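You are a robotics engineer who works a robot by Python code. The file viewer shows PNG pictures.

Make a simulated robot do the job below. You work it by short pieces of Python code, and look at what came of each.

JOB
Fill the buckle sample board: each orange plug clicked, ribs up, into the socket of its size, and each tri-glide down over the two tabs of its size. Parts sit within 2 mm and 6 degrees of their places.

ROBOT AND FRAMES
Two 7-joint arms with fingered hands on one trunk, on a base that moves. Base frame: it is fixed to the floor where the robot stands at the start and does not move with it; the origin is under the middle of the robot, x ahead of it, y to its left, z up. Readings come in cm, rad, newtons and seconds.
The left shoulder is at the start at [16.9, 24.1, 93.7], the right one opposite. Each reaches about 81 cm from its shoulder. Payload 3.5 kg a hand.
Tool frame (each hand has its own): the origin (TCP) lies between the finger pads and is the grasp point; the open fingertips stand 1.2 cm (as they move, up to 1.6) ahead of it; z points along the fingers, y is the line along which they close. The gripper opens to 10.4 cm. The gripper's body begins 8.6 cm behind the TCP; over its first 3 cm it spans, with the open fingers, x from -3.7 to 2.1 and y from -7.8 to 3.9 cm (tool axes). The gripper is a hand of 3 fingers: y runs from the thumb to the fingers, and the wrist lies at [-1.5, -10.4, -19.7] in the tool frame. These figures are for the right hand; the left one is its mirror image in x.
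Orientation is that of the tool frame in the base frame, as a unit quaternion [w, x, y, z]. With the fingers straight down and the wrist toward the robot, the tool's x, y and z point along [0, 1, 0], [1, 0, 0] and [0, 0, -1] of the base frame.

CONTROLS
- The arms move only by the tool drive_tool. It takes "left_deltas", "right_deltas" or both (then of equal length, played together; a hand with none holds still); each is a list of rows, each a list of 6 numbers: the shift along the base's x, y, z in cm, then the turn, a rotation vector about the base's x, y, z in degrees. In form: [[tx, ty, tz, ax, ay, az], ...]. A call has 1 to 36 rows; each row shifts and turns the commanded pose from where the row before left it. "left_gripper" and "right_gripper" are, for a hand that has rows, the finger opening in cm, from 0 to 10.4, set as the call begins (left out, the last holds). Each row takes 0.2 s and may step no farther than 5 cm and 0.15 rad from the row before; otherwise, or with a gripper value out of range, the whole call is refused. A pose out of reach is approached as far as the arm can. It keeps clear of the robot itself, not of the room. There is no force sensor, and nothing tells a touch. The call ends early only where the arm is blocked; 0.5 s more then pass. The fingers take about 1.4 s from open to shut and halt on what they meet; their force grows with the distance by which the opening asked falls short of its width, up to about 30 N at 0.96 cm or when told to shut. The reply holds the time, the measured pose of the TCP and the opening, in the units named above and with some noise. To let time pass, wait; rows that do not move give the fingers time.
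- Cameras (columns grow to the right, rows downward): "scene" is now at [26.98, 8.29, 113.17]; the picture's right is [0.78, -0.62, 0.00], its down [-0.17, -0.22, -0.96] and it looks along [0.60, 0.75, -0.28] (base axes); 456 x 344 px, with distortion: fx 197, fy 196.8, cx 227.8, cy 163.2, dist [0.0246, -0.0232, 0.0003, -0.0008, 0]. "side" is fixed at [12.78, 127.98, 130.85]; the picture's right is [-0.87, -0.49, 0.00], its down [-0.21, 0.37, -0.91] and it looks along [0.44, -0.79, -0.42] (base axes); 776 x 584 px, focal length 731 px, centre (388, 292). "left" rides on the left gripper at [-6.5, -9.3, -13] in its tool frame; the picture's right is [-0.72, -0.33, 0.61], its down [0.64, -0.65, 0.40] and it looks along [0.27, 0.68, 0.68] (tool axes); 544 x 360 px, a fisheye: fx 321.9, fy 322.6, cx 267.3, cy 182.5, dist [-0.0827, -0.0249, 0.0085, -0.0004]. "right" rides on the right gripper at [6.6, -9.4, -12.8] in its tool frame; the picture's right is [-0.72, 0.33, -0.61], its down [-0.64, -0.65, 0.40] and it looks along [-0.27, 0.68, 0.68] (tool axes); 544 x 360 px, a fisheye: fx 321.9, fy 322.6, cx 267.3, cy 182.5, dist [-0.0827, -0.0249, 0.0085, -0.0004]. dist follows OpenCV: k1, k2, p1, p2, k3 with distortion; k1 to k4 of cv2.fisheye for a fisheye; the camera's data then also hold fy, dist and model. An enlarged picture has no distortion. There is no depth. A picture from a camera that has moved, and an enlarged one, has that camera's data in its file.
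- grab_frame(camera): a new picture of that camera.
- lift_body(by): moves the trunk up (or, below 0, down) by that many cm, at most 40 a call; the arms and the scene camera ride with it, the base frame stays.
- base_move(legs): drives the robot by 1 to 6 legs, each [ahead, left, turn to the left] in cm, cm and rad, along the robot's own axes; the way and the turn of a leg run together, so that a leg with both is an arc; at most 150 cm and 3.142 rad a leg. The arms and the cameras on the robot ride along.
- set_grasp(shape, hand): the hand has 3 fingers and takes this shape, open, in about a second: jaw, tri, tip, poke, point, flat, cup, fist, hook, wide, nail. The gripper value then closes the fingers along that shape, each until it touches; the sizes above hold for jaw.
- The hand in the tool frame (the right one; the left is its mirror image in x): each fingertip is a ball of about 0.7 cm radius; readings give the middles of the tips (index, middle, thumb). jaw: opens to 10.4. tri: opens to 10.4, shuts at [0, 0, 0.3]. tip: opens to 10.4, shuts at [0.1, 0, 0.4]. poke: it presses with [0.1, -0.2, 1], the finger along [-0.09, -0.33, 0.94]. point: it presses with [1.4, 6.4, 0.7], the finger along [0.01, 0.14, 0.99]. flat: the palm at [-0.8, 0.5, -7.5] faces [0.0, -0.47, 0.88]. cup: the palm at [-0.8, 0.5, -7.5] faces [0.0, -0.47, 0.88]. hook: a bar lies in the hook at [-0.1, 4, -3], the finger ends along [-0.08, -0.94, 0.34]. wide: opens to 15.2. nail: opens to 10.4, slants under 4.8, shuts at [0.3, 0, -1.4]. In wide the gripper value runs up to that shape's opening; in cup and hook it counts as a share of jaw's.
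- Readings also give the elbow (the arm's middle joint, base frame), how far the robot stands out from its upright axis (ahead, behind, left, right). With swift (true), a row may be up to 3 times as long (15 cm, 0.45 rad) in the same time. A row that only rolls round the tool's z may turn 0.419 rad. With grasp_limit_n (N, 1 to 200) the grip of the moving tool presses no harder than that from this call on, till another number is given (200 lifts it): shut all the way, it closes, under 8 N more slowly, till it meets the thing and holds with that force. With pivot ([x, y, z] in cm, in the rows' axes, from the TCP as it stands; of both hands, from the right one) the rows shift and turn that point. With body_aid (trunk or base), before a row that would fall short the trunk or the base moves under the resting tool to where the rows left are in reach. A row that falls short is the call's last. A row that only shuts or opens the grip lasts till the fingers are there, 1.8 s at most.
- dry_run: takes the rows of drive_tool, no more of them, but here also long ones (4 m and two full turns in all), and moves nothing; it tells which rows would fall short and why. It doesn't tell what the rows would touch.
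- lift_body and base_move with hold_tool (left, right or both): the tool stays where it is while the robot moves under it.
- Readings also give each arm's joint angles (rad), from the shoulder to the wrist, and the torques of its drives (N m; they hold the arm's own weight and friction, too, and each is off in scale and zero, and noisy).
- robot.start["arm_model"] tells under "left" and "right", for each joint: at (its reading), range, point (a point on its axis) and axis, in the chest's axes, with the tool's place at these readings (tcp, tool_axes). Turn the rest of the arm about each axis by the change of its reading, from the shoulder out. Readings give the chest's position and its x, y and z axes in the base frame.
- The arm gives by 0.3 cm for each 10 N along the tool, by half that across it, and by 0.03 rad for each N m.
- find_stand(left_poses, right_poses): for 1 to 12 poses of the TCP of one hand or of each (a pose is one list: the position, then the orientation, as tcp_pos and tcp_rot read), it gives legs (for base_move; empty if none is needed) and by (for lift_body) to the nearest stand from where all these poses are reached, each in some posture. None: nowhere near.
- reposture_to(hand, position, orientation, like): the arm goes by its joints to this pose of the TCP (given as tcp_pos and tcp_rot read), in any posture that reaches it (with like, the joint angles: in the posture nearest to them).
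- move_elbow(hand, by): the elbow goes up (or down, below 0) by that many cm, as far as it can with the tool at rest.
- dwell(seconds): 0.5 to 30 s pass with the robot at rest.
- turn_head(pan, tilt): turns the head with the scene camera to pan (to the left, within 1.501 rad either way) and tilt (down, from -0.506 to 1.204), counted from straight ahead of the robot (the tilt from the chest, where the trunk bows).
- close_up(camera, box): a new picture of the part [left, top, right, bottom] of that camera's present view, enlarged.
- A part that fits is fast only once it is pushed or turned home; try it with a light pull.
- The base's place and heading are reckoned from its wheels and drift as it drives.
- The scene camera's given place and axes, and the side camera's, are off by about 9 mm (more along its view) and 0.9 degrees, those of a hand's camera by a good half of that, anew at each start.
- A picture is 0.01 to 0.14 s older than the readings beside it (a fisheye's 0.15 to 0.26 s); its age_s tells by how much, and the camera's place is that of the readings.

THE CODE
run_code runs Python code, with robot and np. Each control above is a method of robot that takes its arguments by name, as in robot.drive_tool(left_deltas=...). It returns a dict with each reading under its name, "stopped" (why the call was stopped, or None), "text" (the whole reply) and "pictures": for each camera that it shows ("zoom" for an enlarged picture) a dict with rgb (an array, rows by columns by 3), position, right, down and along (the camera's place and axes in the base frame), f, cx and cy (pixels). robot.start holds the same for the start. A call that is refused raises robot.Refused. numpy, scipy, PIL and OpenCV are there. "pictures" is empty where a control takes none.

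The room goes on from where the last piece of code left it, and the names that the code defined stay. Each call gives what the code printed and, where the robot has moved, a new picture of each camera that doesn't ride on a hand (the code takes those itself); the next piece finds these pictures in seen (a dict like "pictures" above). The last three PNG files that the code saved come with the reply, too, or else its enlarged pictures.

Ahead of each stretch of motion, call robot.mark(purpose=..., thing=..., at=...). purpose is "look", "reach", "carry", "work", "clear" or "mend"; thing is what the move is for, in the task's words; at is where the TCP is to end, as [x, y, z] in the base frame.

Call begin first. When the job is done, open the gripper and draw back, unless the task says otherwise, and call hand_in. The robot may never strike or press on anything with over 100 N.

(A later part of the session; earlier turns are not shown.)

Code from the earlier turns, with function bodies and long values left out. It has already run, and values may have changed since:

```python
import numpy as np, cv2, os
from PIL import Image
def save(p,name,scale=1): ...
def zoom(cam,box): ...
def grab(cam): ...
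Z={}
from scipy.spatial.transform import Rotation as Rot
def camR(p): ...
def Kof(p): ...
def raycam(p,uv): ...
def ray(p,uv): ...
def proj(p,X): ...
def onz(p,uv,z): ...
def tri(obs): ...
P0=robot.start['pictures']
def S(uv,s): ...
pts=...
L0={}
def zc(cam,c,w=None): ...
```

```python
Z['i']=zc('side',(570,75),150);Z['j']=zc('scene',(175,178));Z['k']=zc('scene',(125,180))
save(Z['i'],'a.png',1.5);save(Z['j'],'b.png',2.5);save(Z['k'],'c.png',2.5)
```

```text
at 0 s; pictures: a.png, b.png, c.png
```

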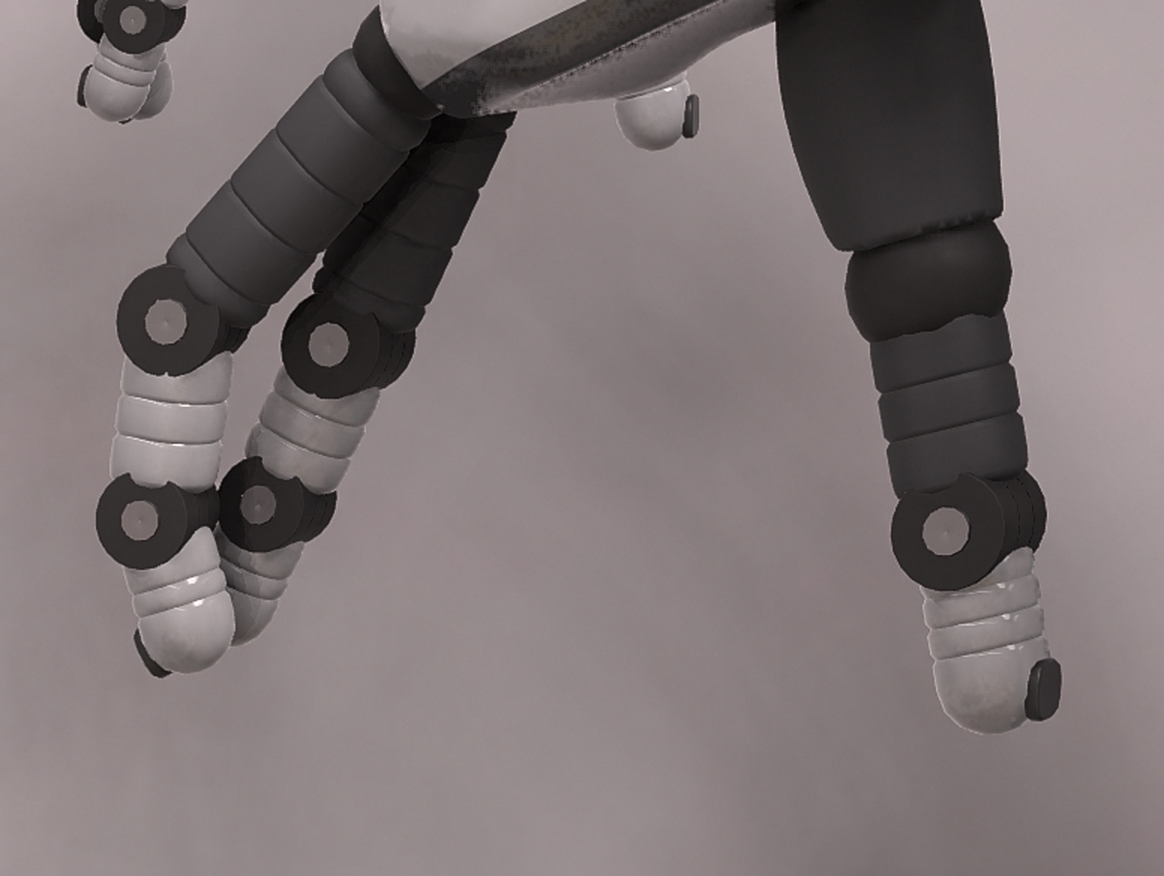

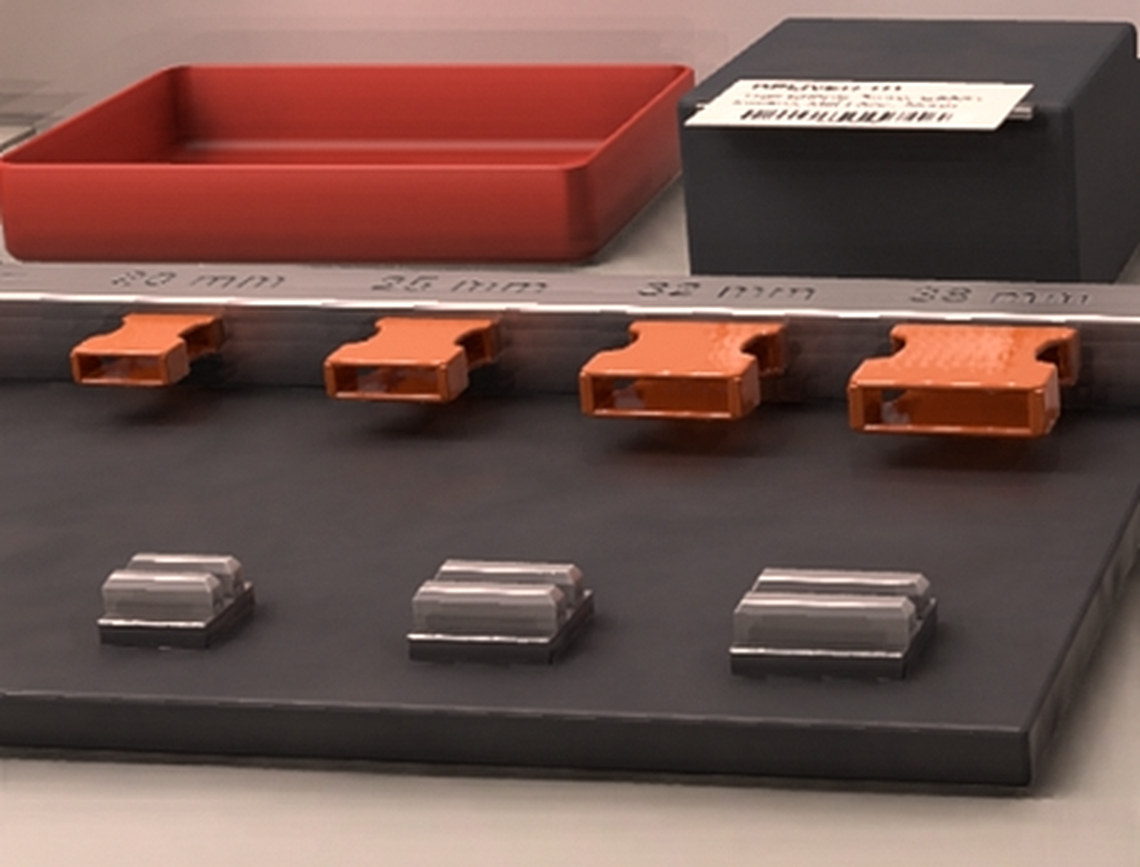

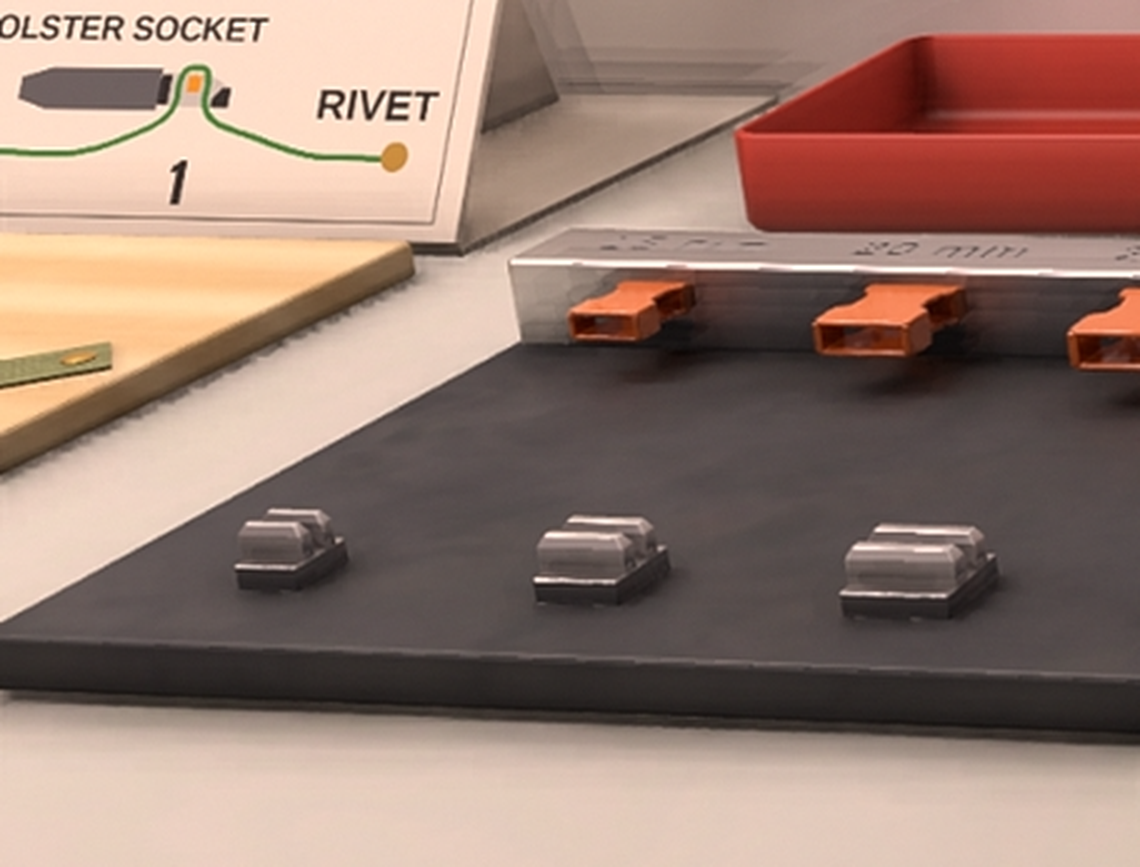

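```python
AM=robot.start['arm_model']
def fk(h,q):
    m=AM[h];R=np.eye(3);t=np.zeros(3);pts=[];ax=[]
    for i in range(7):
        p=R@np.array(m['point'][i])+t;a=R@np.array(m['axis'][i]);a/=np.linalg.norm(a)
        pts.append(p);ax.append(a)
        Ri=cv2.Rodrigues(a*(q[i]-m['at'][i]))[0]
        R=Ri@R;t=Ri@(t-p)+p
    return R@np.array(m['tcp'])+t,R@np.array(m['tool_axes']).T,np.array(pts),np.array(ax)
def ik(h,p,R,q0,it=150,qn=None):
    rg=np.array(AM[h]['range']);q=np.array(q0,float);mid=rg.mean(1) if qn is None else qn
    for k in range(it):
        pp,RR,pts,ax=fk(h,q)
        e=np.r_[(p-pp)/30,Rot.from_matrix(R@RR.T).as_rotvec()]
        J=np.r_[np.cross(ax,pp-pts).T/30,ax.T]
        Ji=J.T@np.linalg.inv(J@J.T+1e-3*np.eye(6))
        s=(q-rg.mean(1))/((rg[:,1]-rg[:,0])/2)
        dq=Ji@e+ (np.eye(7)-Ji@J)@(-0.15*s**5*(k<it-20))
        n=np.abs(dq).max()
        if n>0.3:dq*=0.3/n
        q=np.clip(q+dq,rg[:,0],rg[:,1])
    return q,np.linalg.norm(e),np.minimum(q-rg[:,0],rg[:,1]-q).min()
TH=np.radians(45.5);Uv=np.array([np.cos(TH),np.sin(TH),0]);Vv=np.array([-np.sin(TH),np.cos(TH),0])
def T(u,v,z): return u*Uv+v*Vv+np.array([0,0,z])
def UV(X): X=np.array(X);return np.stack([X@Uv,X@Vv,X[...,2]],-1)
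def Rdown(yaw): # yaw (deg, base frame) of tool y
    a=np.radians(yaw);y=np.array([np.cos(a),np.sin(a),0]);z=np.array([0,0,-1.]);return np.stack([np.cross(y,z),y,z],1)
for k,X in L0.items():print(k,UV(X))
for k,(p,uv) in {'p20':(Z['a'],(615,125)),'p38':(Z['a'],(185,385)),'p32':(Z['a'],(890,420)),'p15':(Z['a'],(912,625)),'p25':(Z['c'],(750,300)),'g32':(Z['c'],(245,400))}.items():
    print(k,UV(onz(p,S(uv,1.5),86.6)[0]))
for h in AM:
    pp,RR,pts,ax=fk(h,AM[h]['at']);print(pts,np.linalg.norm(pts[3]-pts[1]),np.linalg.norm(pts[6]-pts[3]), RR.T@(pts[6]-pp),RR.T@ax[6])
# table edge and shelves
print('edge',UV(onz(P0['scene'],[(20,208),(220,216),(405,228)],85.5)))
print('edge',UV(onz(P0['side'],[(350,205),(520,440),(615,584)],85.5)))
Z['m']=zoom('side',[500,380,776,584]);save(Z['m'],'a.png');save(P0['scene'],'b.png',2.5)
```

```text
rest5 [ 80.41 -37.07  86.77]
rest2 [ 80.31 -17.64  86.54]
rest1 [ 80.29 -11.41  86.43]
g38 [ 80.47 -30.35  86.99]
g20 [ 80.33 -23.25  86.92]
g15 [ 86.94 -31.03  86.3 ]
g25 [ 77.84 -18.75  86.21]
bFL [76.55 38.3  86.1 ]
bFR [76.39 -1.09 86.77]
bBR [98.18 -1.09 86.71]
railFL [94.9  37.64 88.55]
tFL [73.07 -5.78 86.87]
tFR [ 73.4  -42.14  87.32]
tBR [100.55 -42.29  87.1 ]
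tBL [100.56  -6.44  86.91]
corner [128.01 -54.09  84.6 ]
s38 [91.71  3.71 89.17]
s15 [93.22 33.14 88.21]
p20 [ 90.22 -37.53  86.6 ]
p38 [ 98.17 -27.73  86.6 ]
p32 [ 87.56 -23.13  86.6 ]
p15 [ 88.4  -15.35  86.6 ]
p25 [ 90.1  -10.25  86.6 ]
g32 [97.21 -9.09 86.6 ]
[[ 2.   17.35  0.  ]
 [ 2.   24.05  0.  ]
 [-0.78 31.99  3.32]
 [-7.07 49.48 13.75]
 [-7.61 49.76 23.09]
 [-6.86 44.79 41.34]
 [-2.01 44.79 38.74]] 30.298717794652628 25.924887656458612 [  1.51  -7.13 -15.33] [-0.  -0.6 -0.8]
[[  2.   -17.35   0.  ]
 [  2.   -24.05   0.  ]
 [  3.57 -21.6    8.57]
 [  6.1  -13.3   28.03]
 [  7.26  -9.75  36.61]
 [  7.07   2.07  51.4 ]
 [ 11.91   2.07  48.8 ]] 30.299396033584564 26.483691207986848 [ -1.51  -7.14 -15.34] [0.  0.6 0.8]
edge [[ 68.16  50.2   85.5 ]
 [ 70.03  -6.54  85.5 ]
 [ 69.47 -50.71  85.5 ]]
edge [[ 68.78 -52.98  85.5 ]
 [ 70.07  25.67  85.5 ]
 [ 71.08  44.88  85.5 ]]
at 0 s; pictures: a.png, b.png
```

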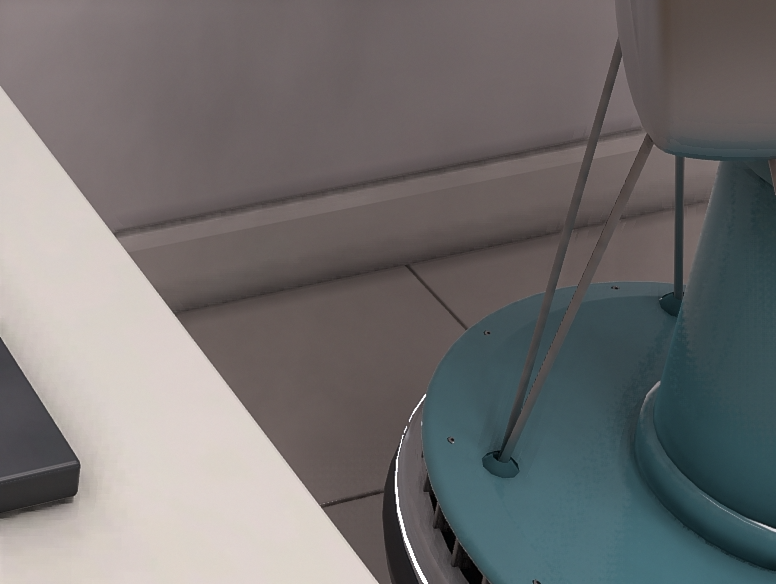

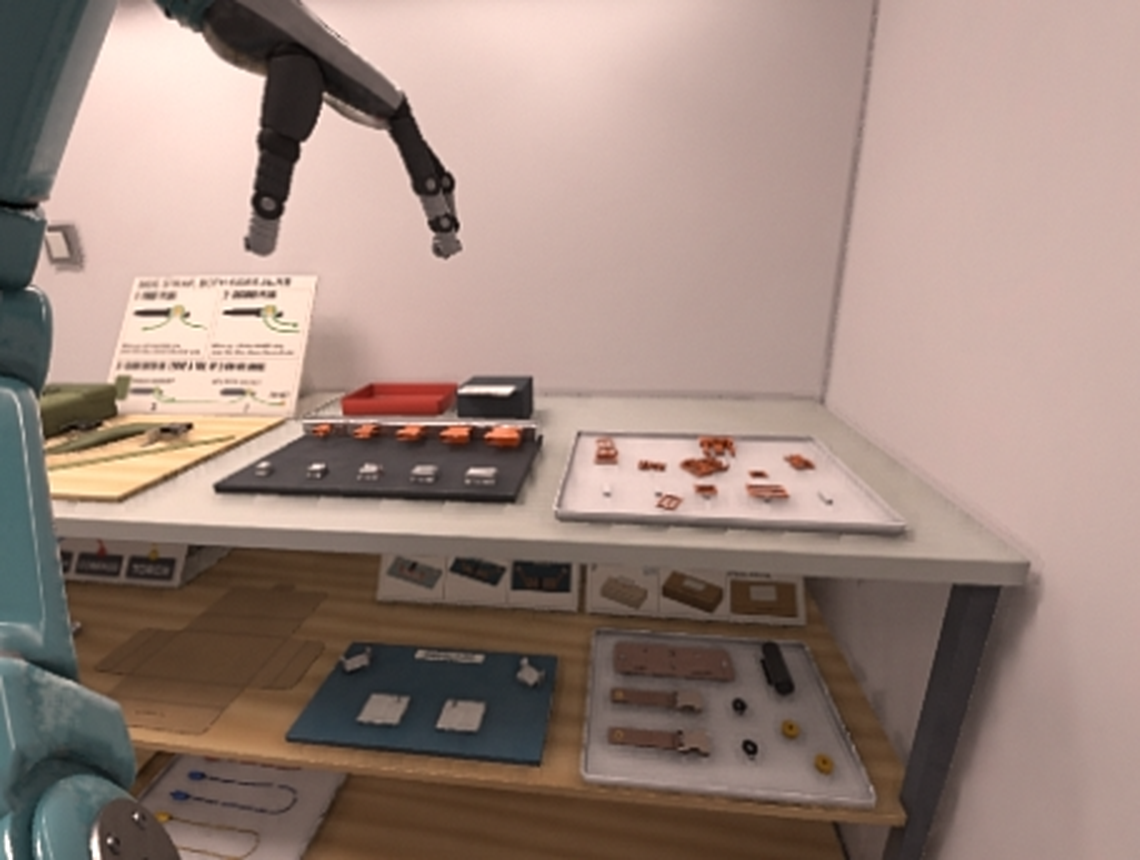

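```python
import time
def poses_left():
    P={}
    P['p25']=(90,-10.2,86.3,-90);P['p20']=(90,-37.5,86.3,-90)
    P['p32']=(87.5,-23,86.3,40);P['p15']=(88.4,-15.3,86.3,0);P['p38']=(98,-27.7,86.3,-90)
    P['g32']=(97,-9,85,0)
    P['s25']=(87,19,88.5,-90);P['s20']=(88,26,88.5,-90);P['s15']=(89,33,88.5,90);P['s32']=(86,11.5,88.5,90);P['s38']=(85,3.7,88.5,90);P['s38a']=(80,3.7,92,90)
    P['t15']=(79.5,33,86.5,-90);P['t38']=(79.5,3.7,86.5,-90);P['g38']=(80.4,-30,86.5,-90)
    return P
def evalstand(h,P,ub,vb,hd,Hc,qs):
    a=TH+np.radians(hd);Rb=Rot.from_euler('z',a).as_matrix();c=T(ub,vb,Hc)
    out={}
    for k,(u,v,z,yaw) in P.items():
        p=Rb.T@(T(u,v,z)-c);R=Rb.T@Rdown(45.5+yaw)
        best=None
        for q0 in qs:
            q,e,m=ik(h,p,R,q0,it=70)
            el=UV(Rb@fk(h,q)[2][3]+c)
            sc=m if e<2e-3 else -e*30
            if best is None or sc>best[0]:best=(sc,q,el)
        out[k]=best
    return out
qs=[np.array([0.5,0.8,0.3,1.3,1.5,-1.0,0.3])]
t=time.time()
for hd,vb in [(-45.5,-12),(-30,-16),(-20,-20)]:
  for Hc in [112,122,132]:
    o=evalstand('left',poses_left(),41,vb,hd,Hc,qs)
    print(hd,vb,Hc,' '.join(f"{k}:{v[0]:.2f}" for k,v in o.items()))
print(time.time()-t)
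def quat(R):
    x,y,z,w=Rot.from_matrix(R).as_quat();return [w,x,y,z]
PL=poses_left()
print(robot.find_stand(left_poses=[[*map(float,T(*PL[k][:3])),*map(float,quat(Rdown(45.5+PL[k][3])))] for k in list(PL)[:11]])['text'])
```

```text
-45.5 -12 112 p25:0.36 p20:0.76 p32:0.12 p15:0.09 p38:0.74 g32:0.25 s25:0.16 s20:0.08 s15:-0.51 s32:-10.36 s38:-10.38 s38a:-15.34 t15:0.01 t38:0.04 g38:0.36
-45.5 -12 122 p25:0.50 p20:0.88 p32:0.10 p15:0.16 p38:0.85 g32:0.41 s25:0.30 s20:0.23 s15:0.05 s32:0.00 s38:-7.39 s38a:-14.29 t15:0.16 t38:0.20 g38:0.49
-45.5 -12 132 p25:0.75 p20:0.79 p32:0.23 p15:0.51 p38:0.95 g32:0.68 s25:0.45 s20:0.39 s15:0.36 s32:0.20 s38:0.10 s38a:0.02 t15:0.31 t38:0.44 g38:0.74
-30 -16 112 p25:0.57 p20:0.78 p32:0.07 p15:0.20 p38:0.71 g32:0.42 s25:0.26 s20:0.17 s15:-0.27 s32:-4.16 s38:-3.52 s38a:-7.91 t15:0.05 t38:0.20 g38:0.52
-30 -16 122 p25:0.70 p20:0.70 p32:0.10 p15:0.25 p38:0.82 g32:0.54 s25:0.42 s20:0.34 s15:0.14 s32:0.02 s38:-2.43 s38a:-9.06 t15:0.22 t38:0.35 g38:0.65
-30 -16 132 p25:0.89 p20:0.56 p32:0.25 p15:0.59 p38:0.69 g32:0.80 s25:0.58 s20:0.50 s15:0.35 s32:0.21 s38:0.15 s38a:0.07 t15:0.39 t38:0.60 g38:0.80
-20 -20 112 p25:0.67 p20:0.65 p32:0.08 p15:0.27 p38:0.69 g32:0.47 s25:0.37 s20:0.29 s15:0.14 s32:-0.88 s38:0.04 s38a:-2.78 t15:0.10 t38:0.37 g38:0.59
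-20 -20 122 p25:0.75 p20:0.58 p32:0.10 p15:0.34 p38:0.69 g32:0.61 s25:0.52 s20:0.42 s15:0.36 s32:0.02 s38:-4.90 s38a:-3.20 t15:0.30 t38:0.50 g38:0.72
-20 -20 132 p25:0.82 p20:0.43 p32:0.29 p15:0.65 p38:0.28 g32:0.86 s25:0.58 s20:0.44 s15:0.43 s32:0.18 s38:0.20 s38a:0.11 t15:0.39 t38:0.75 g38:0.74
10.18788766860962
legs: [[22.5, 22.5, 0.0]]
by: 0.0
at 0 s; pictures: scene, side
```

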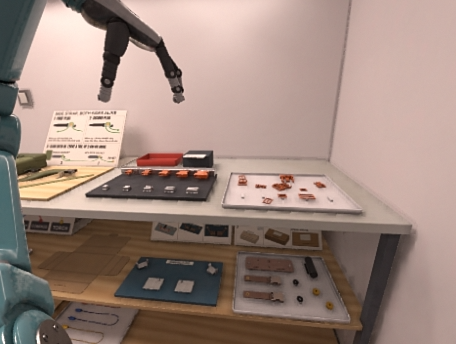

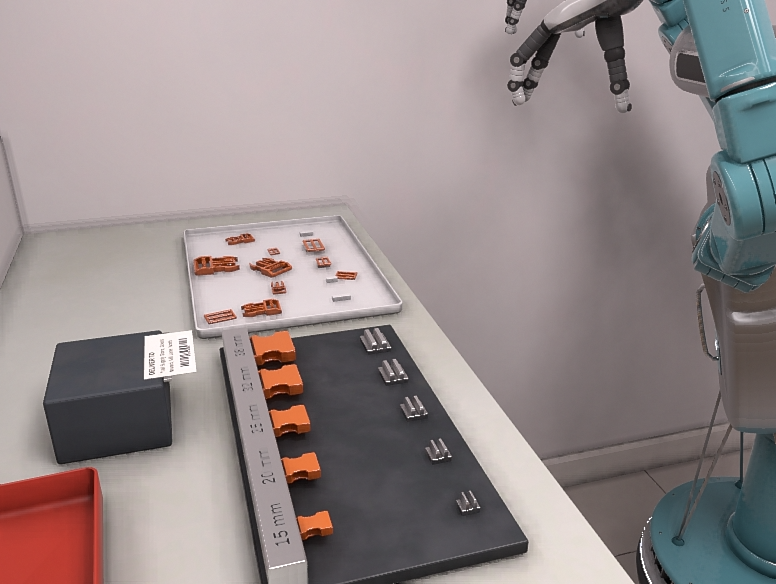

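```python
def rotv(a,th):
    a=np.asarray(a,float);a=a/np.linalg.norm(a);th=np.asarray(th,float)
    K=np.array([[0,-a[2],a[1]],[a[2],0,-a[0]],[-a[1],a[0],0]])
    return np.eye(3)+np.sin(th)[...,None,None]*K+(1-np.cos(th))[...,None,None]*(K@K)
def ang(a,p,q):
    p=p-(p@a)[...,None]*a;q=q-(q@a)[...,None]*a
    return np.arctan2(np.cross(p,q)@a,(p*q).sum(-1))
def dec3(R,a1,a2,a3):
    # R=R1 R2 R3 ; returns two solutions
    v=R@a3
    A=a1@a3-(a1@a2)*(a2@a3);B=a1@np.cross(a2,a3);C=v@a1-(a1@a2)*(a2@a3)
    ph=np.arctan2(B,A);dl=np.arccos(np.clip(C/np.hypot(A,B),-1,1));out=[]
    for s in(1,-1):
        t2=ph+s*dl;R2=rotv(a2,t2);t1=ang(a1,R2@a3,v);R1=rotv(a1,t1)
        R3=np.swapaxes(R1@R2,-1,-2)@R;t3=ang(a3,np.broadcast_to(a2,v.shape),R3@a2)
        out.append(np.stack([t1,t2,t3],-1))
    return out
PSI=np.radians(np.arange(0,360,4.))
def aik(h,p,R):
    m=AM[h];ax=np.array(m['axis']);ax/=np.linalg.norm(ax,axis=1,keepdims=True);pt=np.array(m['point']);at=np.array(m['at']);rg=np.array(m['range'])
    R0=np.array(m['tool_axes']).T;Sh=pt[1];E=pt[3];W0=pt[5]
    W=p+R@(R0.T@(W0-np.array(m['tcp'])));d=np.linalg.norm(W-Sh)
    t=np.linspace(rg[3,0],rg[3,1],200)-at[3];D=np.linalg.norm(rotv(ax[3],t)@(W0-E)+E-Sh,axis=1)
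    i=D.argmax()
    if d>D[i] or d<D[-1]:return None
    t4=np.interp(-d,-D[i:],t[i:]);R4=rotv(ax[3],t4);w=(R4@(W0-E)+E-Sh)/d;n=(W-Sh)/d
    c=np.cross(w,n);Ra=rotv(c,np.arctan2(np.linalg.norm(c),w@n));Rs=rotv(n,PSI)@Ra
    Rw=np.swapaxes(Rs@R4,-1,-2)@(R@R0.T)
    Q=[];El=[]
    for s in dec3(Rs,*ax[:3]):
        for wv in dec3(Rw,*ax[4:]):
            q=np.c_[s,np.full(len(PSI),t4),wv]+at;mid=rg.mean(1);q=(q-mid+np.pi)%(2*np.pi)-np.pi+mid
            Q.append(q);El.append(Rs@(E-Sh)+Sh)
    Q=np.concatenate(Q);El=np.concatenate(El);M=np.minimum(Q-rg[:,0],rg[:,1]-Q).min(1)
    return Q,El,M,d,W
def evalstand(h,P,ub,vb,hd,Hc):
    a=TH+np.radians(hd);Rb=Rot.from_euler('z',a).as_matrix();c=T(ub,vb,Hc);out={}
    for k,(u,v,z,yaw) in P.items():
        r=aik(h,Rb.T@(T(u,v,z)-c),Rb.T@Rdown(45.5+yaw))
        if r is None: out[k]=(-9,None,None,99);continue
        Q,El,M,d,W=r;Ew=UV(El@Rb.T+c)
        ok=(Ew[:,2]>98)&(Ew[:,1]>-44)&(np.hypot(El[:,0],El[:,1])>21)
        M=np.where(ok,M,-5);i=M.argmax();out[k]=(M[i],Q[i],Ew[i],d)
    return out
PR={'p25':(90,-10.2,86.3,90),'p20':(90,-37.5,86.3,90),'p32':(87.5,-23,86.3,40),'p15':(88.4,-15.3,86.3,0),'p38':(98,-27.7,86.3,-90),'g32':(97,-9,85,0),
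 's15':(89,33,88.5,90),'s38':(85,3.7,88.5,90),'t15':(79.5,33,86.5,90),'t15b':(79.5,33,86.5,0),'t38':(79.5,3.7,86.5,90),'g38':(80.4,-30,86.5,90),'g15':(87,-31,85,0)}
PLb={'p25':(90,-10.2,86.3,-90),'p20':(90,-37.5,86.3,-90),'p32':(87.5,-23,86.3,-140),'p15':(88.4,-15.3,86.3,-180),'p38':(98,-27.7,86.3,90),'p38b':(98,-27.7,86.3,-90),'s38b':(85,3.7,88.5,90),'s38c':(80,3.7,90,90),'g32':(97,-9,85,-90),
 's15':(89,33,88.5,-90),'s38':(85,3.7,88.5,-90),'t15':(79.5,33,86.5,-90),'t15b':(79.5,33,86.5,0),'g38':(80.4,-30,86.5,-90),'g15':(87,-31,85,0)}
for h,P,hds,vbs in [('right',PR,[0,15,30,45,60],range(0,30,3)),('left',PLb,[0,-15,-30,-45,-60],range(-25,0,3))]:
    res=[]
    for hd in hds:
        for vb in vbs:
            for Hc in [115,122,129,136]:
              for ub in [36,42]:
                o=evalstand(h,P,ub,vb,hd,Hc);res.append((min(v[0] for v in o.values()),hd,ub,vb,Hc,o))
    res.sort(key=lambda r:-r[0])
    for r in res[:8]:print(h,r[1:5],' '.join(f"{k}:{v[0]:.2f}" for k,v in r[5].items()),round(max(v[3] for v in r[5].values())))
```

```text
right (45, 42, 6, 136) p25:0.91 p20:0.43 p32:0.57 p15:0.48 p38:0.79 g32:0.72 s15:0.92 s38:0.60 t15:0.89 t15b:0.50 t38:0.52 g38:0.47 g15:0.49 58
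right (45, 42, 3, 136) p25:0.88 p20:0.75 p32:0.51 p15:0.46 p38:0.78 g32:0.72 s15:0.80 s38:0.62 t15:0.79 t15b:0.39 t38:0.53 g38:0.44 g15:0.43 56
right (45, 36, 3, 129) p25:0.75 p20:0.71 p32:0.65 p15:0.38 p38:0.68 g32:0.70 s15:0.86 s38:0.62 t15:0.90 t15b:0.53 t38:0.48 g38:0.78 g15:0.55 56
right (45, 36, 0, 129) p25:0.88 p20:0.59 p32:0.59 p15:0.37 p38:0.64 g32:0.71 s15:0.66 s38:0.65 t15:0.79 t15b:0.42 t38:0.51 g38:0.76 g15:0.55 56
right (30, 42, 9, 129) p25:0.86 p20:0.67 p32:0.65 p15:0.35 p38:0.64 g32:0.65 s15:0.71 s38:0.56 t15:0.73 t15b:0.37 t38:0.43 g38:0.81 g15:0.62 56
right (30, 36, 6, 122) p25:0.95 p20:0.65 p32:0.62 p15:0.36 p38:0.52 g32:0.72 s15:0.55 s38:0.68 t15:0.68 t15b:0.35 t38:0.49 g38:0.74 g15:0.55 56
right (60, 36, 3, 129) p25:0.77 p20:0.48 p32:0.68 p15:0.33 p38:0.85 g32:0.58 s15:1.16 s38:0.48 t15:0.89 t15b:0.54 t38:0.35 g38:0.67 g15:0.55 58
right (60, 42, 0, 136) p25:0.79 p20:0.64 p32:0.44 p15:0.33 p38:0.68 g32:0.62 s15:1.12 s38:0.51 t15:1.05 t15b:0.58 t38:0.44 g38:0.71 g15:0.43 56
left (-45, 42, -16, 129) p25:0.62 p20:1.05 p32:0.99 p15:0.73 p38:0.40 p38b:1.13 s38b:0.32 s38c:0.14 g32:0.95 s15:0.51 s38:0.52 t15:0.53 t15b:0.63 g38:0.53 g15:0.52 57
left (-60, 42, -7, 129) p25:0.51 p20:1.05 p32:0.94 p15:0.83 p38:0.39 p38b:1.06 s38b:0.27 s38c:0.10 g32:0.78 s15:0.50 s38:0.36 t15:0.58 t15b:0.53 g38:0.55 g15:0.53 58
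left (-45, 36, -16, 115) p25:0.60 p20:1.02 p32:0.82 p15:0.47 p38:0.25 p38b:1.08 s38b:0.27 s38c:0.07 g32:0.95 s15:0.37 s38:0.50 t15:0.50 t15b:0.63 g38:0.44 g15:0.52 57
left (-60, 42, -10, 129) p25:0.50 p20:0.95 p32:0.87 p15:0.82 p38:0.41 p38b:0.99 s38b:0.23 s38c:0.07 g32:0.80 s15:0.47 s38:0.41 t15:0.53 t15b:0.54 g38:0.47 g15:0.49 55
left (-60, 36, -10, 122) p25:0.56 p20:1.00 p32:0.96 p15:0.63 p38:0.39 p38b:1.11 s38b:0.25 s38c:0.06 g32:0.85 s15:0.29 s38:0.45 t15:0.35 t15b:0.50 g38:0.46 g15:0.51 57
left (-60, 42, -13, 129) p25:0.51 p20:0.85 p32:0.81 p15:0.84 p38:0.42 p38b:0.93 s38b:0.21 s38c:0.04 g32:0.81 s15:0.41 s38:0.46 t15:0.49 t15b:0.56 g38:0.40 g15:0.47 57
left (-30, 42, -19, 115) p25:0.54 p20:0.98 p32:0.84 p15:0.51 p38:0.24 p38b:1.10 s38b:0.23 s38c:0.04 g32:0.88 s15:0.49 s38:0.43 t15:0.57 t15b:0.56 g38:0.43 g15:0.53 57
left (-60, 36, -13, 122) p25:0.57 p20:0.91 p32:0.90 p15:0.61 p38:0.34 p38b:1.05 s38b:0.23 s38c:0.03 g32:0.80 s15:0.25 s38:0.50 t15:0.33 t15b:0.41 g38:0.39 g15:0.50 58
at 0 s; pictures: none, as the robot has not moved
```

```python
print('left cam: wall/table',UV(onz(Z['l1'],S([(187,320),(560,165),(950,12)],2.5),85.5)))
print('left cam: p20 frame',UV(onz(Z['l1'],S([(630,385)],2.5),86.7)),'tray',UV(onz(Z['l1'],S([(460,340),(1065,132)],2.5),87.0)))
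print('scene: wall/table',UV(onz(Z['s2'],S([(843,228),(1000,338),(1140,436)],2.5),85.5)),UV(onz(P0['scene'],S([(1028,563)],2.5),85.5)))
print('scene: p20',UV(onz(Z['s2'],S([(783,395)],2.5),86.7)))
print('side floor',UV(onz(Z['m'],[(180,311),(470,250),(717,198)],0)))
Z['n']=zoom('side',[560,0,776,330]);save(Z['n'],'a.png',1.2)
Z['r1']=zoom('right',[0,0,200,200]);save(Z['r1'],'b.png',2)
for k,v in P0.items():print(k,UV(v['position']))
```

```text
left cam: wall/table [[123.78 -49.71  85.5 ]
 [ 99.05 -50.75  85.5 ]
 [ 80.57 -51.05  85.5 ]]
left cam: p20 frame [[ 89.59 -36.04  86.7 ]] tray [[ 99.69 -40.62  87.  ]
 [ 73.53 -41.47  87.  ]]
scene: wall/table [[126.83 -54.71  85.5 ]
 [104.72 -54.81  85.5 ]
 [ 91.59 -54.87  85.5 ]] [[ 70.84 -53.08  85.5 ]]
scene: p20 [[ 91.93 -39.01  86.7 ]]
side floor [[ 10.93 -55.55   0.  ]
 [-21.29 -55.61   0.  ]
 [-50.95 -55.67   0.  ]]
scene [ 24.82 -13.43 113.17]
right [ 38.17 -24.22 131.14]
left [ 45.5    6.39 128.15]
side [100.24  80.59 130.85]
at 0 s; pictures: a.png, b.png
```

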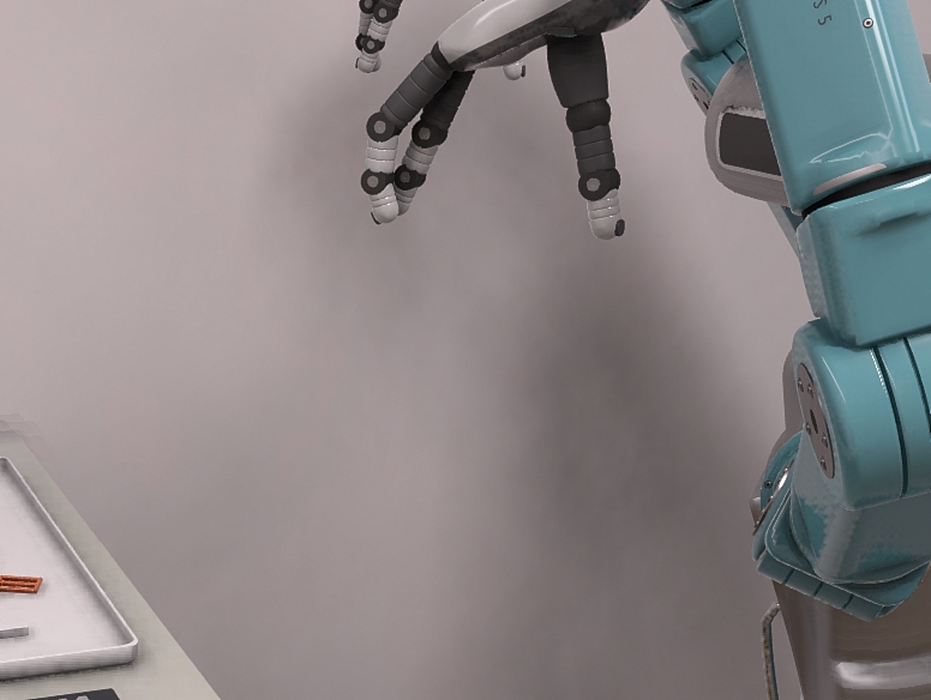

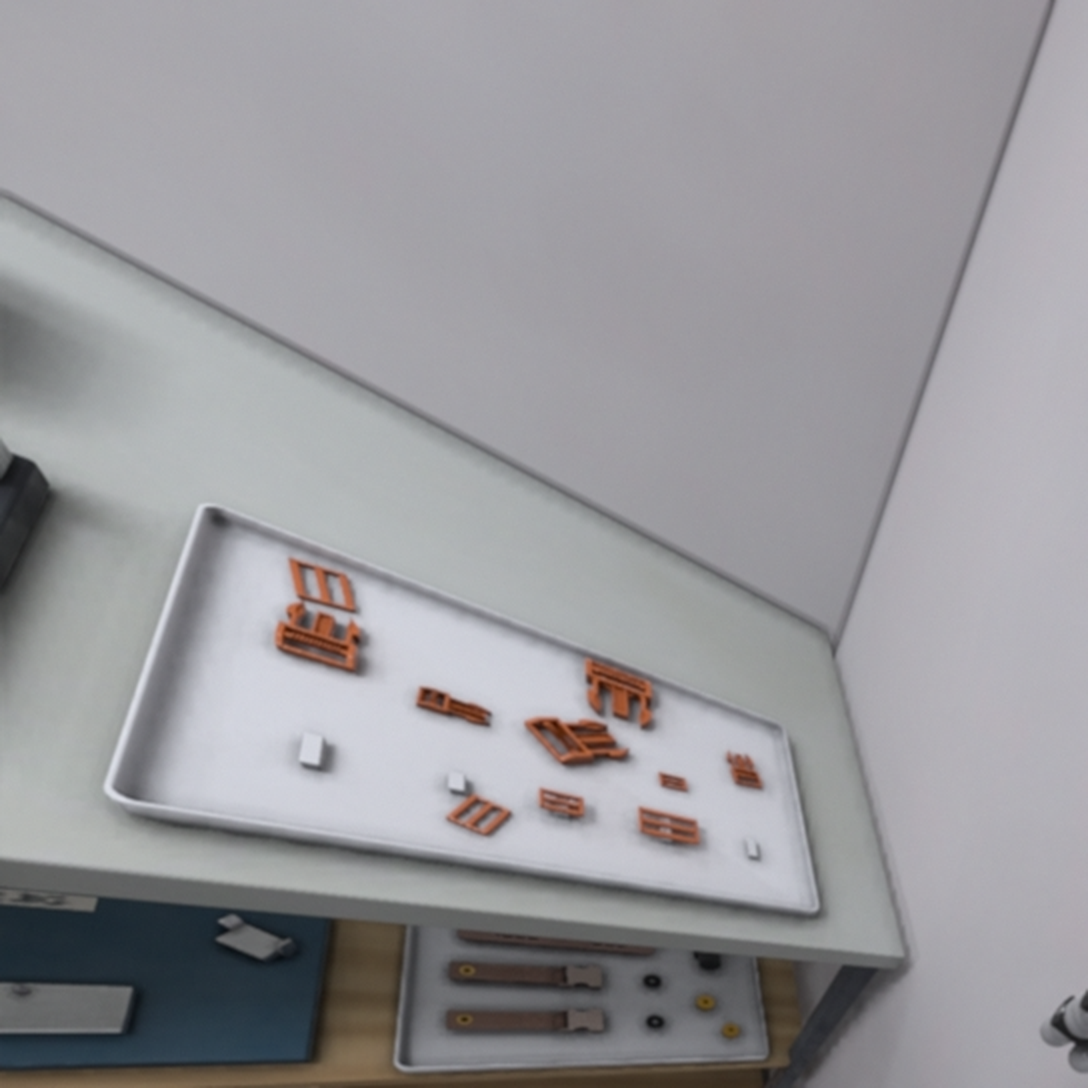

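```python
ST={}
for i,c in enumerate([(115,180),(150,180),(190,182),(255,190),(290,190),(325,192)]): ST['sc%d'%i]=zc('scene',c)
for i,c in enumerate([(235,255),(250,305),(320,245),(335,285),(275,365),(290,430),(310,495),(395,370),(435,430),(455,485),(500,540)]): ST['sd%d'%i]=zc('side',c)
ST['l']=zoom('left',[225,70,335,180]);ST['l2']=zoom('left',[225,130,335,240])
PR['s15a']=(84,33,88.5,90);PR['s38a']=(80,3.7,88.5,90);PR['t38b']=(79.5,3.7,85,0);PR['g25']=(77.8,-18.7,84.5,70);PR['g32b']=(97,-9,84.5,90)
res=[]
for hd in [25,30,35,40,45]:
  for vb in [0,2,4,6,8,10]:
    for Hc in [120,124,128,132]:
      for ub in [37,39,41]:
        o=evalstand('right',PR,ub,vb,hd,Hc);dm=max(v[3] for v in o.values())
        res.append((min(min(v[0] for v in o.values()),(57.5-dm)*0.15),hd,ub,vb,Hc,o,dm))
res.sort(key=lambda r:-r[0])
for r in res[:8]:print(r[1:5],' '.join(f"{k}:{v[0]:.2f}" for k,v in r[5].items()),round(r[6],1))
for k,v in res[0][5].items():print(k,v[1],v[2],round(v[3]))
Image.new('RGB',(8,8)).save('a.png')
```

```text
Traceback (most recent call last):
  File "code12", line 4, in <module>
    for i,c in enumerate([(235,255),(250,305),(320,245),(335,285),(275,365),(290,430),(310,495),(395,370),(435,430),(455,485),(500,540)]): ST['sd%d'%i]=zc('side',c)
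                                                                                                                                                        ~~^^^^^^^^^^
  File "code6", line 6, in zc
    return zoom(cam,[int(round(c[0]-w/2)),int(round(c[1]-h/2)),int(round(c[0]+w/2)),int(round(c[1]+h/2))])
  File "code2", line 7, in zoom
    return robot.close_up(camera=cam,box=box)['pictures']['zoom']
           ~~~~~~~~~~~~~~^^^^^^^^^^^^^^^^^^^^
Refused: 589 is not a number from 0 to 584
at 0 s; pictures: 039_zoom.png, 040_zoom.png, 041_zoom.png
```

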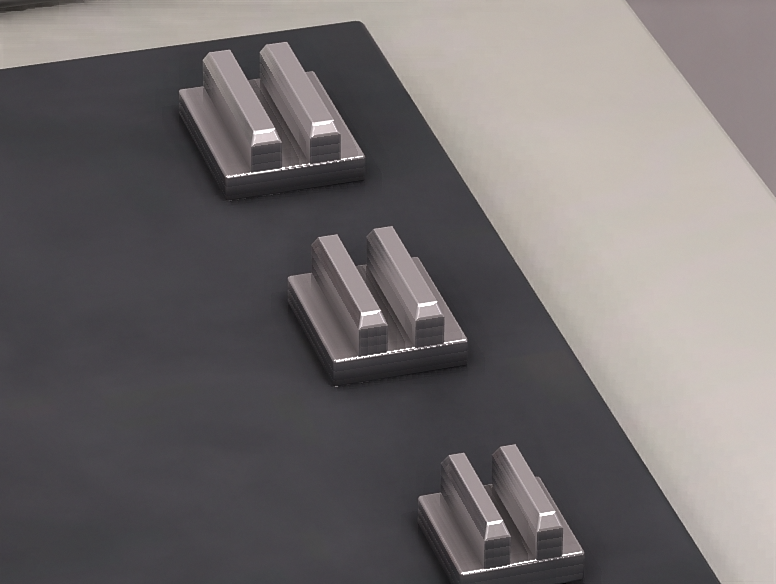

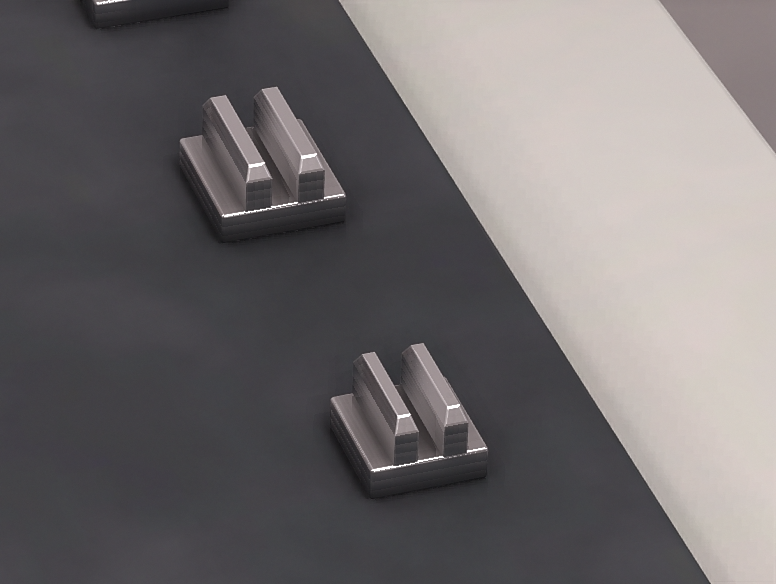

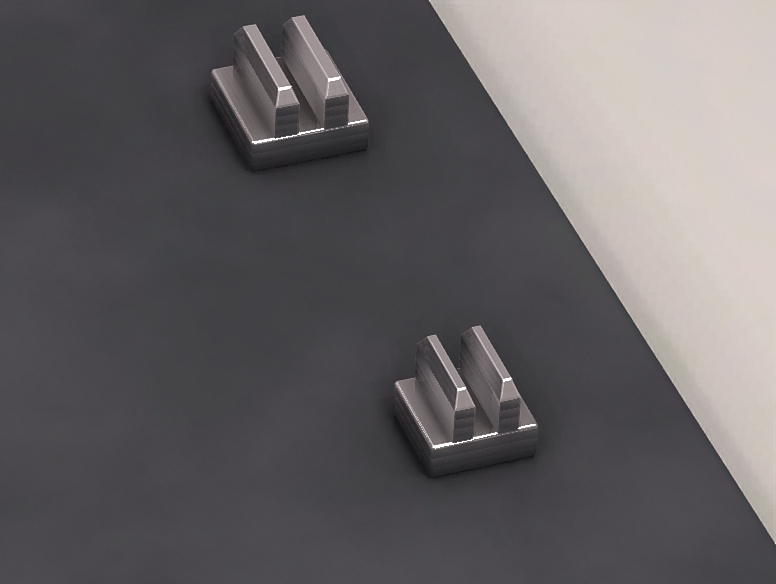

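```python
def zc(cam,c,w=None):
    W,H={'side':(776,584),'scene':(456,344),'left':(544,360),'right':(544,360)}[cam]
    w=w or W/6
    h=w*H/W if cam in('side','scene') else w
    x=np.clip(c[0],w/2,W-w/2);y=np.clip(c[1],h/2,H-h/2)
    return zoom(cam,[int(round(x-w/2)),int(round(y-h/2)),int(round(x+w/2)),int(round(y+h/2))])
def blank(): Image.new('RGB',(8,8)).save('z.png')
ST['l']=zoom('left',[225,70,335,180]);ST['l2']=zoom('left',[225,130,335,240])
PR['s15a']=(84,33,88.5,90);PR['s38a']=(80,3.7,88.5,90);PR['t38b']=(79.5,3.7,85,0);PR['g25']=(77.8,-18.7,84.5,70);PR['g32b']=(97,-9,84.5,90)
res=[]
for hd in [25,30,35,40,45]:
  for vb in [0,2,4,6,8,10]:
    for Hc in [120,124,128,132]:
      for ub in [37,39,41]:
        o=evalstand('right',PR,ub,vb,hd,Hc);dm=max(v[3] for v in o.values())
        res.append((min(min(v[0] for v in o.values()),(57.5-dm)*0.15),hd,ub,vb,Hc,o,dm))
res.sort(key=lambda r:-r[0])
for r in res[:8]:print(r[1:5],' '.join(f"{k}:{v[0]:.2f}" for k,v in r[5].items()),round(r[6],1))
for k,v in res[0][5].items():print(k,v[1],v[2],round(v[3]))
blank()
```

```text
(45, 39, 2, 132) p25:0.85 p20:0.85 p32:0.63 p15:0.39 p38:0.72 g32:0.69 s15:0.81 s38:0.60 t15:0.83 t15b:0.44 t38:0.49 g38:0.85 g15:0.48 s15a:0.85 s38a:0.44 t38b:0.40 g25:0.53 g32b:1.23 54.9
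(40, 41, 4, 132) p25:0.84 p20:0.85 p32:0.62 p15:0.37 p38:0.66 g32:0.67 s15:0.75 s38:0.58 t15:0.77 t15b:0.38 t38:0.47 g38:0.85 g15:0.50 s15a:0.79 s38a:0.42 t38b:0.38 g25:0.53 g32b:1.20 54.9
(45, 41, 2, 132) p25:0.71 p20:0.82 p32:0.58 p15:0.34 p38:0.68 g32:0.62 s15:0.83 s38:0.53 t15:0.82 t15b:0.42 t38:0.43 g38:0.85 g15:0.44 s15a:0.85 s38a:0.38 t38b:0.37 g25:0.49 g32b:1.13 53.7
(45, 41, 4, 132) p25:0.68 p20:0.80 p32:0.62 p15:0.35 p38:0.75 g32:0.61 s15:0.91 s38:0.52 t15:0.89 t15b:0.48 t38:0.42 g38:0.86 g15:0.45 s15a:0.92 s38a:0.37 t38b:0.34 g25:0.53 g32b:1.14 55.0
(45, 41, 0, 132) p25:0.76 p20:0.47 p32:0.54 p15:0.33 p38:0.68 g32:0.63 s15:0.75 s38:0.55 t15:0.75 t15b:0.34 t38:0.45 g38:0.80 g15:0.42 s15a:0.78 s38a:0.40 t38b:0.42 g25:0.45 g32b:1.11 54.7
(35, 39, 4, 128) p25:0.86 p20:0.87 p32:0.58 p15:0.35 p38:0.58 g32:0.68 s15:0.62 s38:0.61 t15:0.69 t15b:0.32 t38:0.47 g38:0.77 g15:0.54 s15a:0.69 s38a:0.44 t38b:0.34 g25:0.46 g32b:1.22 55.4
(45, 37, 0, 128) p25:0.77 p20:0.91 p32:0.53 p15:0.31 p38:0.60 g32:0.65 s15:0.76 s38:0.59 t15:0.81 t15b:0.43 t38:0.45 g38:0.72 g15:0.49 s15a:0.82 s38a:0.41 t38b:0.35 g25:0.42 g32b:1.19 55.5
(45, 37, 2, 128) p25:0.82 p20:0.79 p32:0.57 p15:0.32 p38:0.61 g32:0.64 s15:0.85 s38:0.57 t15:0.88 t15b:0.50 t38:0.43 g38:0.73 g15:0.53 s15a:0.90 s38a:0.39 t38b:0.30 g25:0.45 g32b:1.21 54.5
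p25 [ 0.56  1.52 -1.5   1.66 -0.42  0.34  1.36] [ 80.37 -33.06 128.5 ] 43
p20 [-0.04  1.5  -1.53  0.88  0.48  1.16  0.46] [ 78.49 -34.79 127.02] 55
p32 [-0.52  1.75 -0.99  1.88  1.98  0.65 -0.27] [ 80.77 -32.8  133.94] 39
p15 [ 0.13  1.53 -1.25  2.13 -0.05 -1.04  2.28] [ 79.64 -33.83 128.17] 33
p38 [ 0.99  1.39 -1.84  1.46 -2.01  1.28 -0.46] [ 82.59 -29.67 126.9 ] 47
g32 [ 0.95  1.34 -1.87  1.83  0.23 -0.93  2.09] [ 82.94 -28.67 125.71] 40
s15 [ 1.12  0.4  -1.57  0.93  1.58 -0.56 -0.38] [ 82.31  -1.75 119.42] 54
s38 [-0.21  0.53  0.15  1.91 -2.15  1.26  2.37] [ 66.65 -26.35 106.12] 38
t15 [ 1.    0.42 -1.53  1.26  1.   -0.59  0.2 ] [ 81.47  -3.42 116.64] 50
t15b [ 1.    0.04 -1.57  1.04  0.46 -1.5   1.98] [ 74.17   5.64 115.63] 53
t38 [-0.35  0.59  0.02  2.03 -2.22  1.07  2.5 ] [ 65.12 -29.75 107.55] 36
g38 [-0.17  1.72 -1.49  1.6   0.78  0.78  0.03] [ 79.17 -34.64 133.47] 45
g15 [-0.67  0.1   0.96  1.91  0.63 -0.9  -0.06] [ 48.88 -29.58 107.72] 38
s15a [ 1.08  0.45 -1.55  1.17  1.24 -0.58 -0.02] [ 82.56  -3.27 118.59] 52
s38a [-0.34  0.61  0.05  2.07 -2.2   1.12  2.54] [ 65.81 -29.92 107.9 ] 35
t38b [ 1.07  0.83 -2.11  2.11  0.29 -1.58  2.51] [ 85.19 -14.86 119.96] 34
g25 [-0.33  1.65 -1.19  1.98  1.66  0.54 -0.58] [ 79.49 -34.34 131.43] 37
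g32b [ 0.39  1.32 -1.12  1.28 -0.66  0.6   1.51] [ 81.13 -30.32 123.28] 50
at 0 s; pictures: z.png
```

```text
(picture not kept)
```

```python
robot.mark(purpose='reach',thing='orange plugs in the tray',at=[float(x) for x in T(90,-10,98)])
r=robot.lift_body(by=35);print(r['text'])
```

```text
t: 4.5
left_tcp_pos: [36.77, 43.27, 150.05]
left_tcp_rot: [0.001, 0.708, 0.707, 0.002]
left_opening: 10.38
left_shape: jaw
left_fingertips: [[-0.54, 5.73, 0.29], [1.15, 5.94, 0.41], [0.0, -5.93, 0.22]]
left_joint angles: [0.086, 2.265, 0.658, 1.257, 2.117, -1.648, 0.134]
left_joint torques: [5.37, 10.06, 5.14, -2.52, 0.16, 0.39, -0.09]
left_elbow: [6.31, 46.04, 150.02]
right_tcp_pos: [31.7, 3.62, 165.01]
right_tcp_rot: [0.119, 0.697, 0.697, 0.117]
right_opening: 10.38
right_shape: jaw
right_fingertips: [[0.63, 5.79, 0.35], [-1.05, 5.83, 0.41], [0.03, -5.98, 0.21]]
right_joint angles: [2.95, -0.342, -1.237, 0.274, -1.695, 1.93, -2.498]
right_joint torques: [5.45, 4.72, 0.61, -2.23, -0.38, -0.49, -0.05]
right_elbow: [10.82, -11.45, 156.26]
trunk travel left (down, up): [-38.9, 36.5]
robot x, y, heading: [0.04, 0.04, 0.002]
stands out: [44.3, 24.0, 53.5, 30.8]
chest position: [2.42, 0.16, 129.5]
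chest axes: [[0.9978, 0.0, -0.067], [0.0, 1.0, -0.0001], [0.067, 0.0001, 0.9978]]
head pan, tilt: [0.901, 0.283]
the right hand was carried 21.9 cm aside
at 4 s; pictures: scene, side
```

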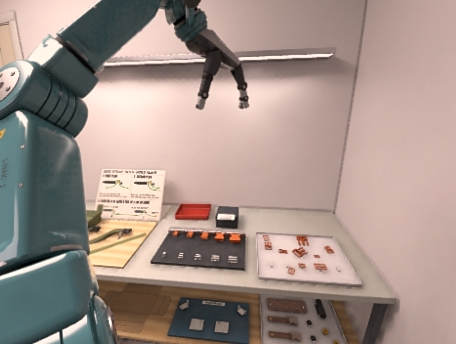

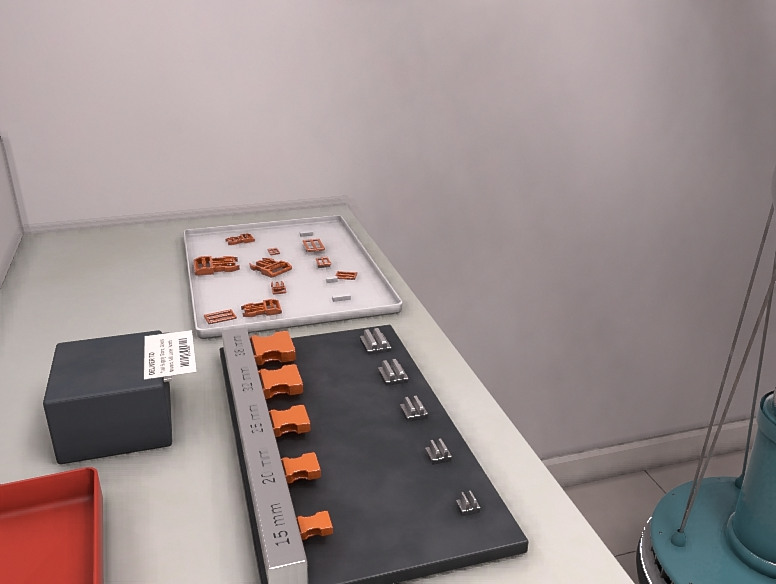

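```python
th=np.radians(83.5);D=T(38,2.5,0)[:2]
al=Rot.from_euler('z',-th/2).as_matrix()[:2,:2]@D*(th/2)/np.sin(th/2);print(D,al)
r=robot.base_move(legs=[[float(al[0]),float(al[1]),float(th)]]);print(r['stopped'],r['robot x, y, heading'])
r=robot.turn_head(pan=-0.58,tilt=0.85);print(r['text'])
```

```text
[24.85 28.86] [41.32  5.45]
None [24.75, 28.42, 1.453]
t: 9.8
left_tcp_pos: [-13.68, 70.18, 150.24]
left_tcp_rot: [-0.001, 0.06, 0.998, 0.002]
left_opening: 10.38
left_shape: jaw
left_fingertips: [[-0.54, 5.73, 0.29], [1.15, 5.94, 0.41], [0.0, -5.93, 0.22]]
left_joint angles: [0.086, 2.267, 0.66, 1.255, 2.119, -1.648, 0.133]
left_joint torques: [4.86, 9.33, 4.9, -1.85, 0.1, 0.48, -0.01]
left_elbow: [-20.06, 40.3, 150.17]
right_tcp_pos: [25.13, 60.25, 165.15]
right_tcp_rot: [0.011, 0.059, 0.984, 0.166]
right_opening: 10.38
right_shape: jaw
right_fingertips: [[0.63, 5.79, 0.35], [-1.05, 5.83, 0.41], [0.03, -5.98, 0.21]]
right_joint angles: [2.951, -0.342, -1.237, 0.272, -1.695, 1.93, -2.499]
right_joint torques: [5.05, 4.94, 0.57, -1.74, -0.37, -0.51, 0.0]
right_elbow: [37.72, 37.68, 156.24]
trunk travel left (down, up): [-39.0, 36.4]
robot x, y, heading: [24.75, 28.44, 1.453]
stands out: [44.3, 24.0, 53.4, 30.8]
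chest position: [25.27, 30.9, 129.5]
chest axes: [[0.1184, 0.9907, -0.0671], [-0.9929, 0.1187, 0.0], [0.008, 0.0666, 0.9977]]
head pan, tilt: [0.457, 0.452]
cut short: leg 1
at 10 s; pictures: scene, side
```

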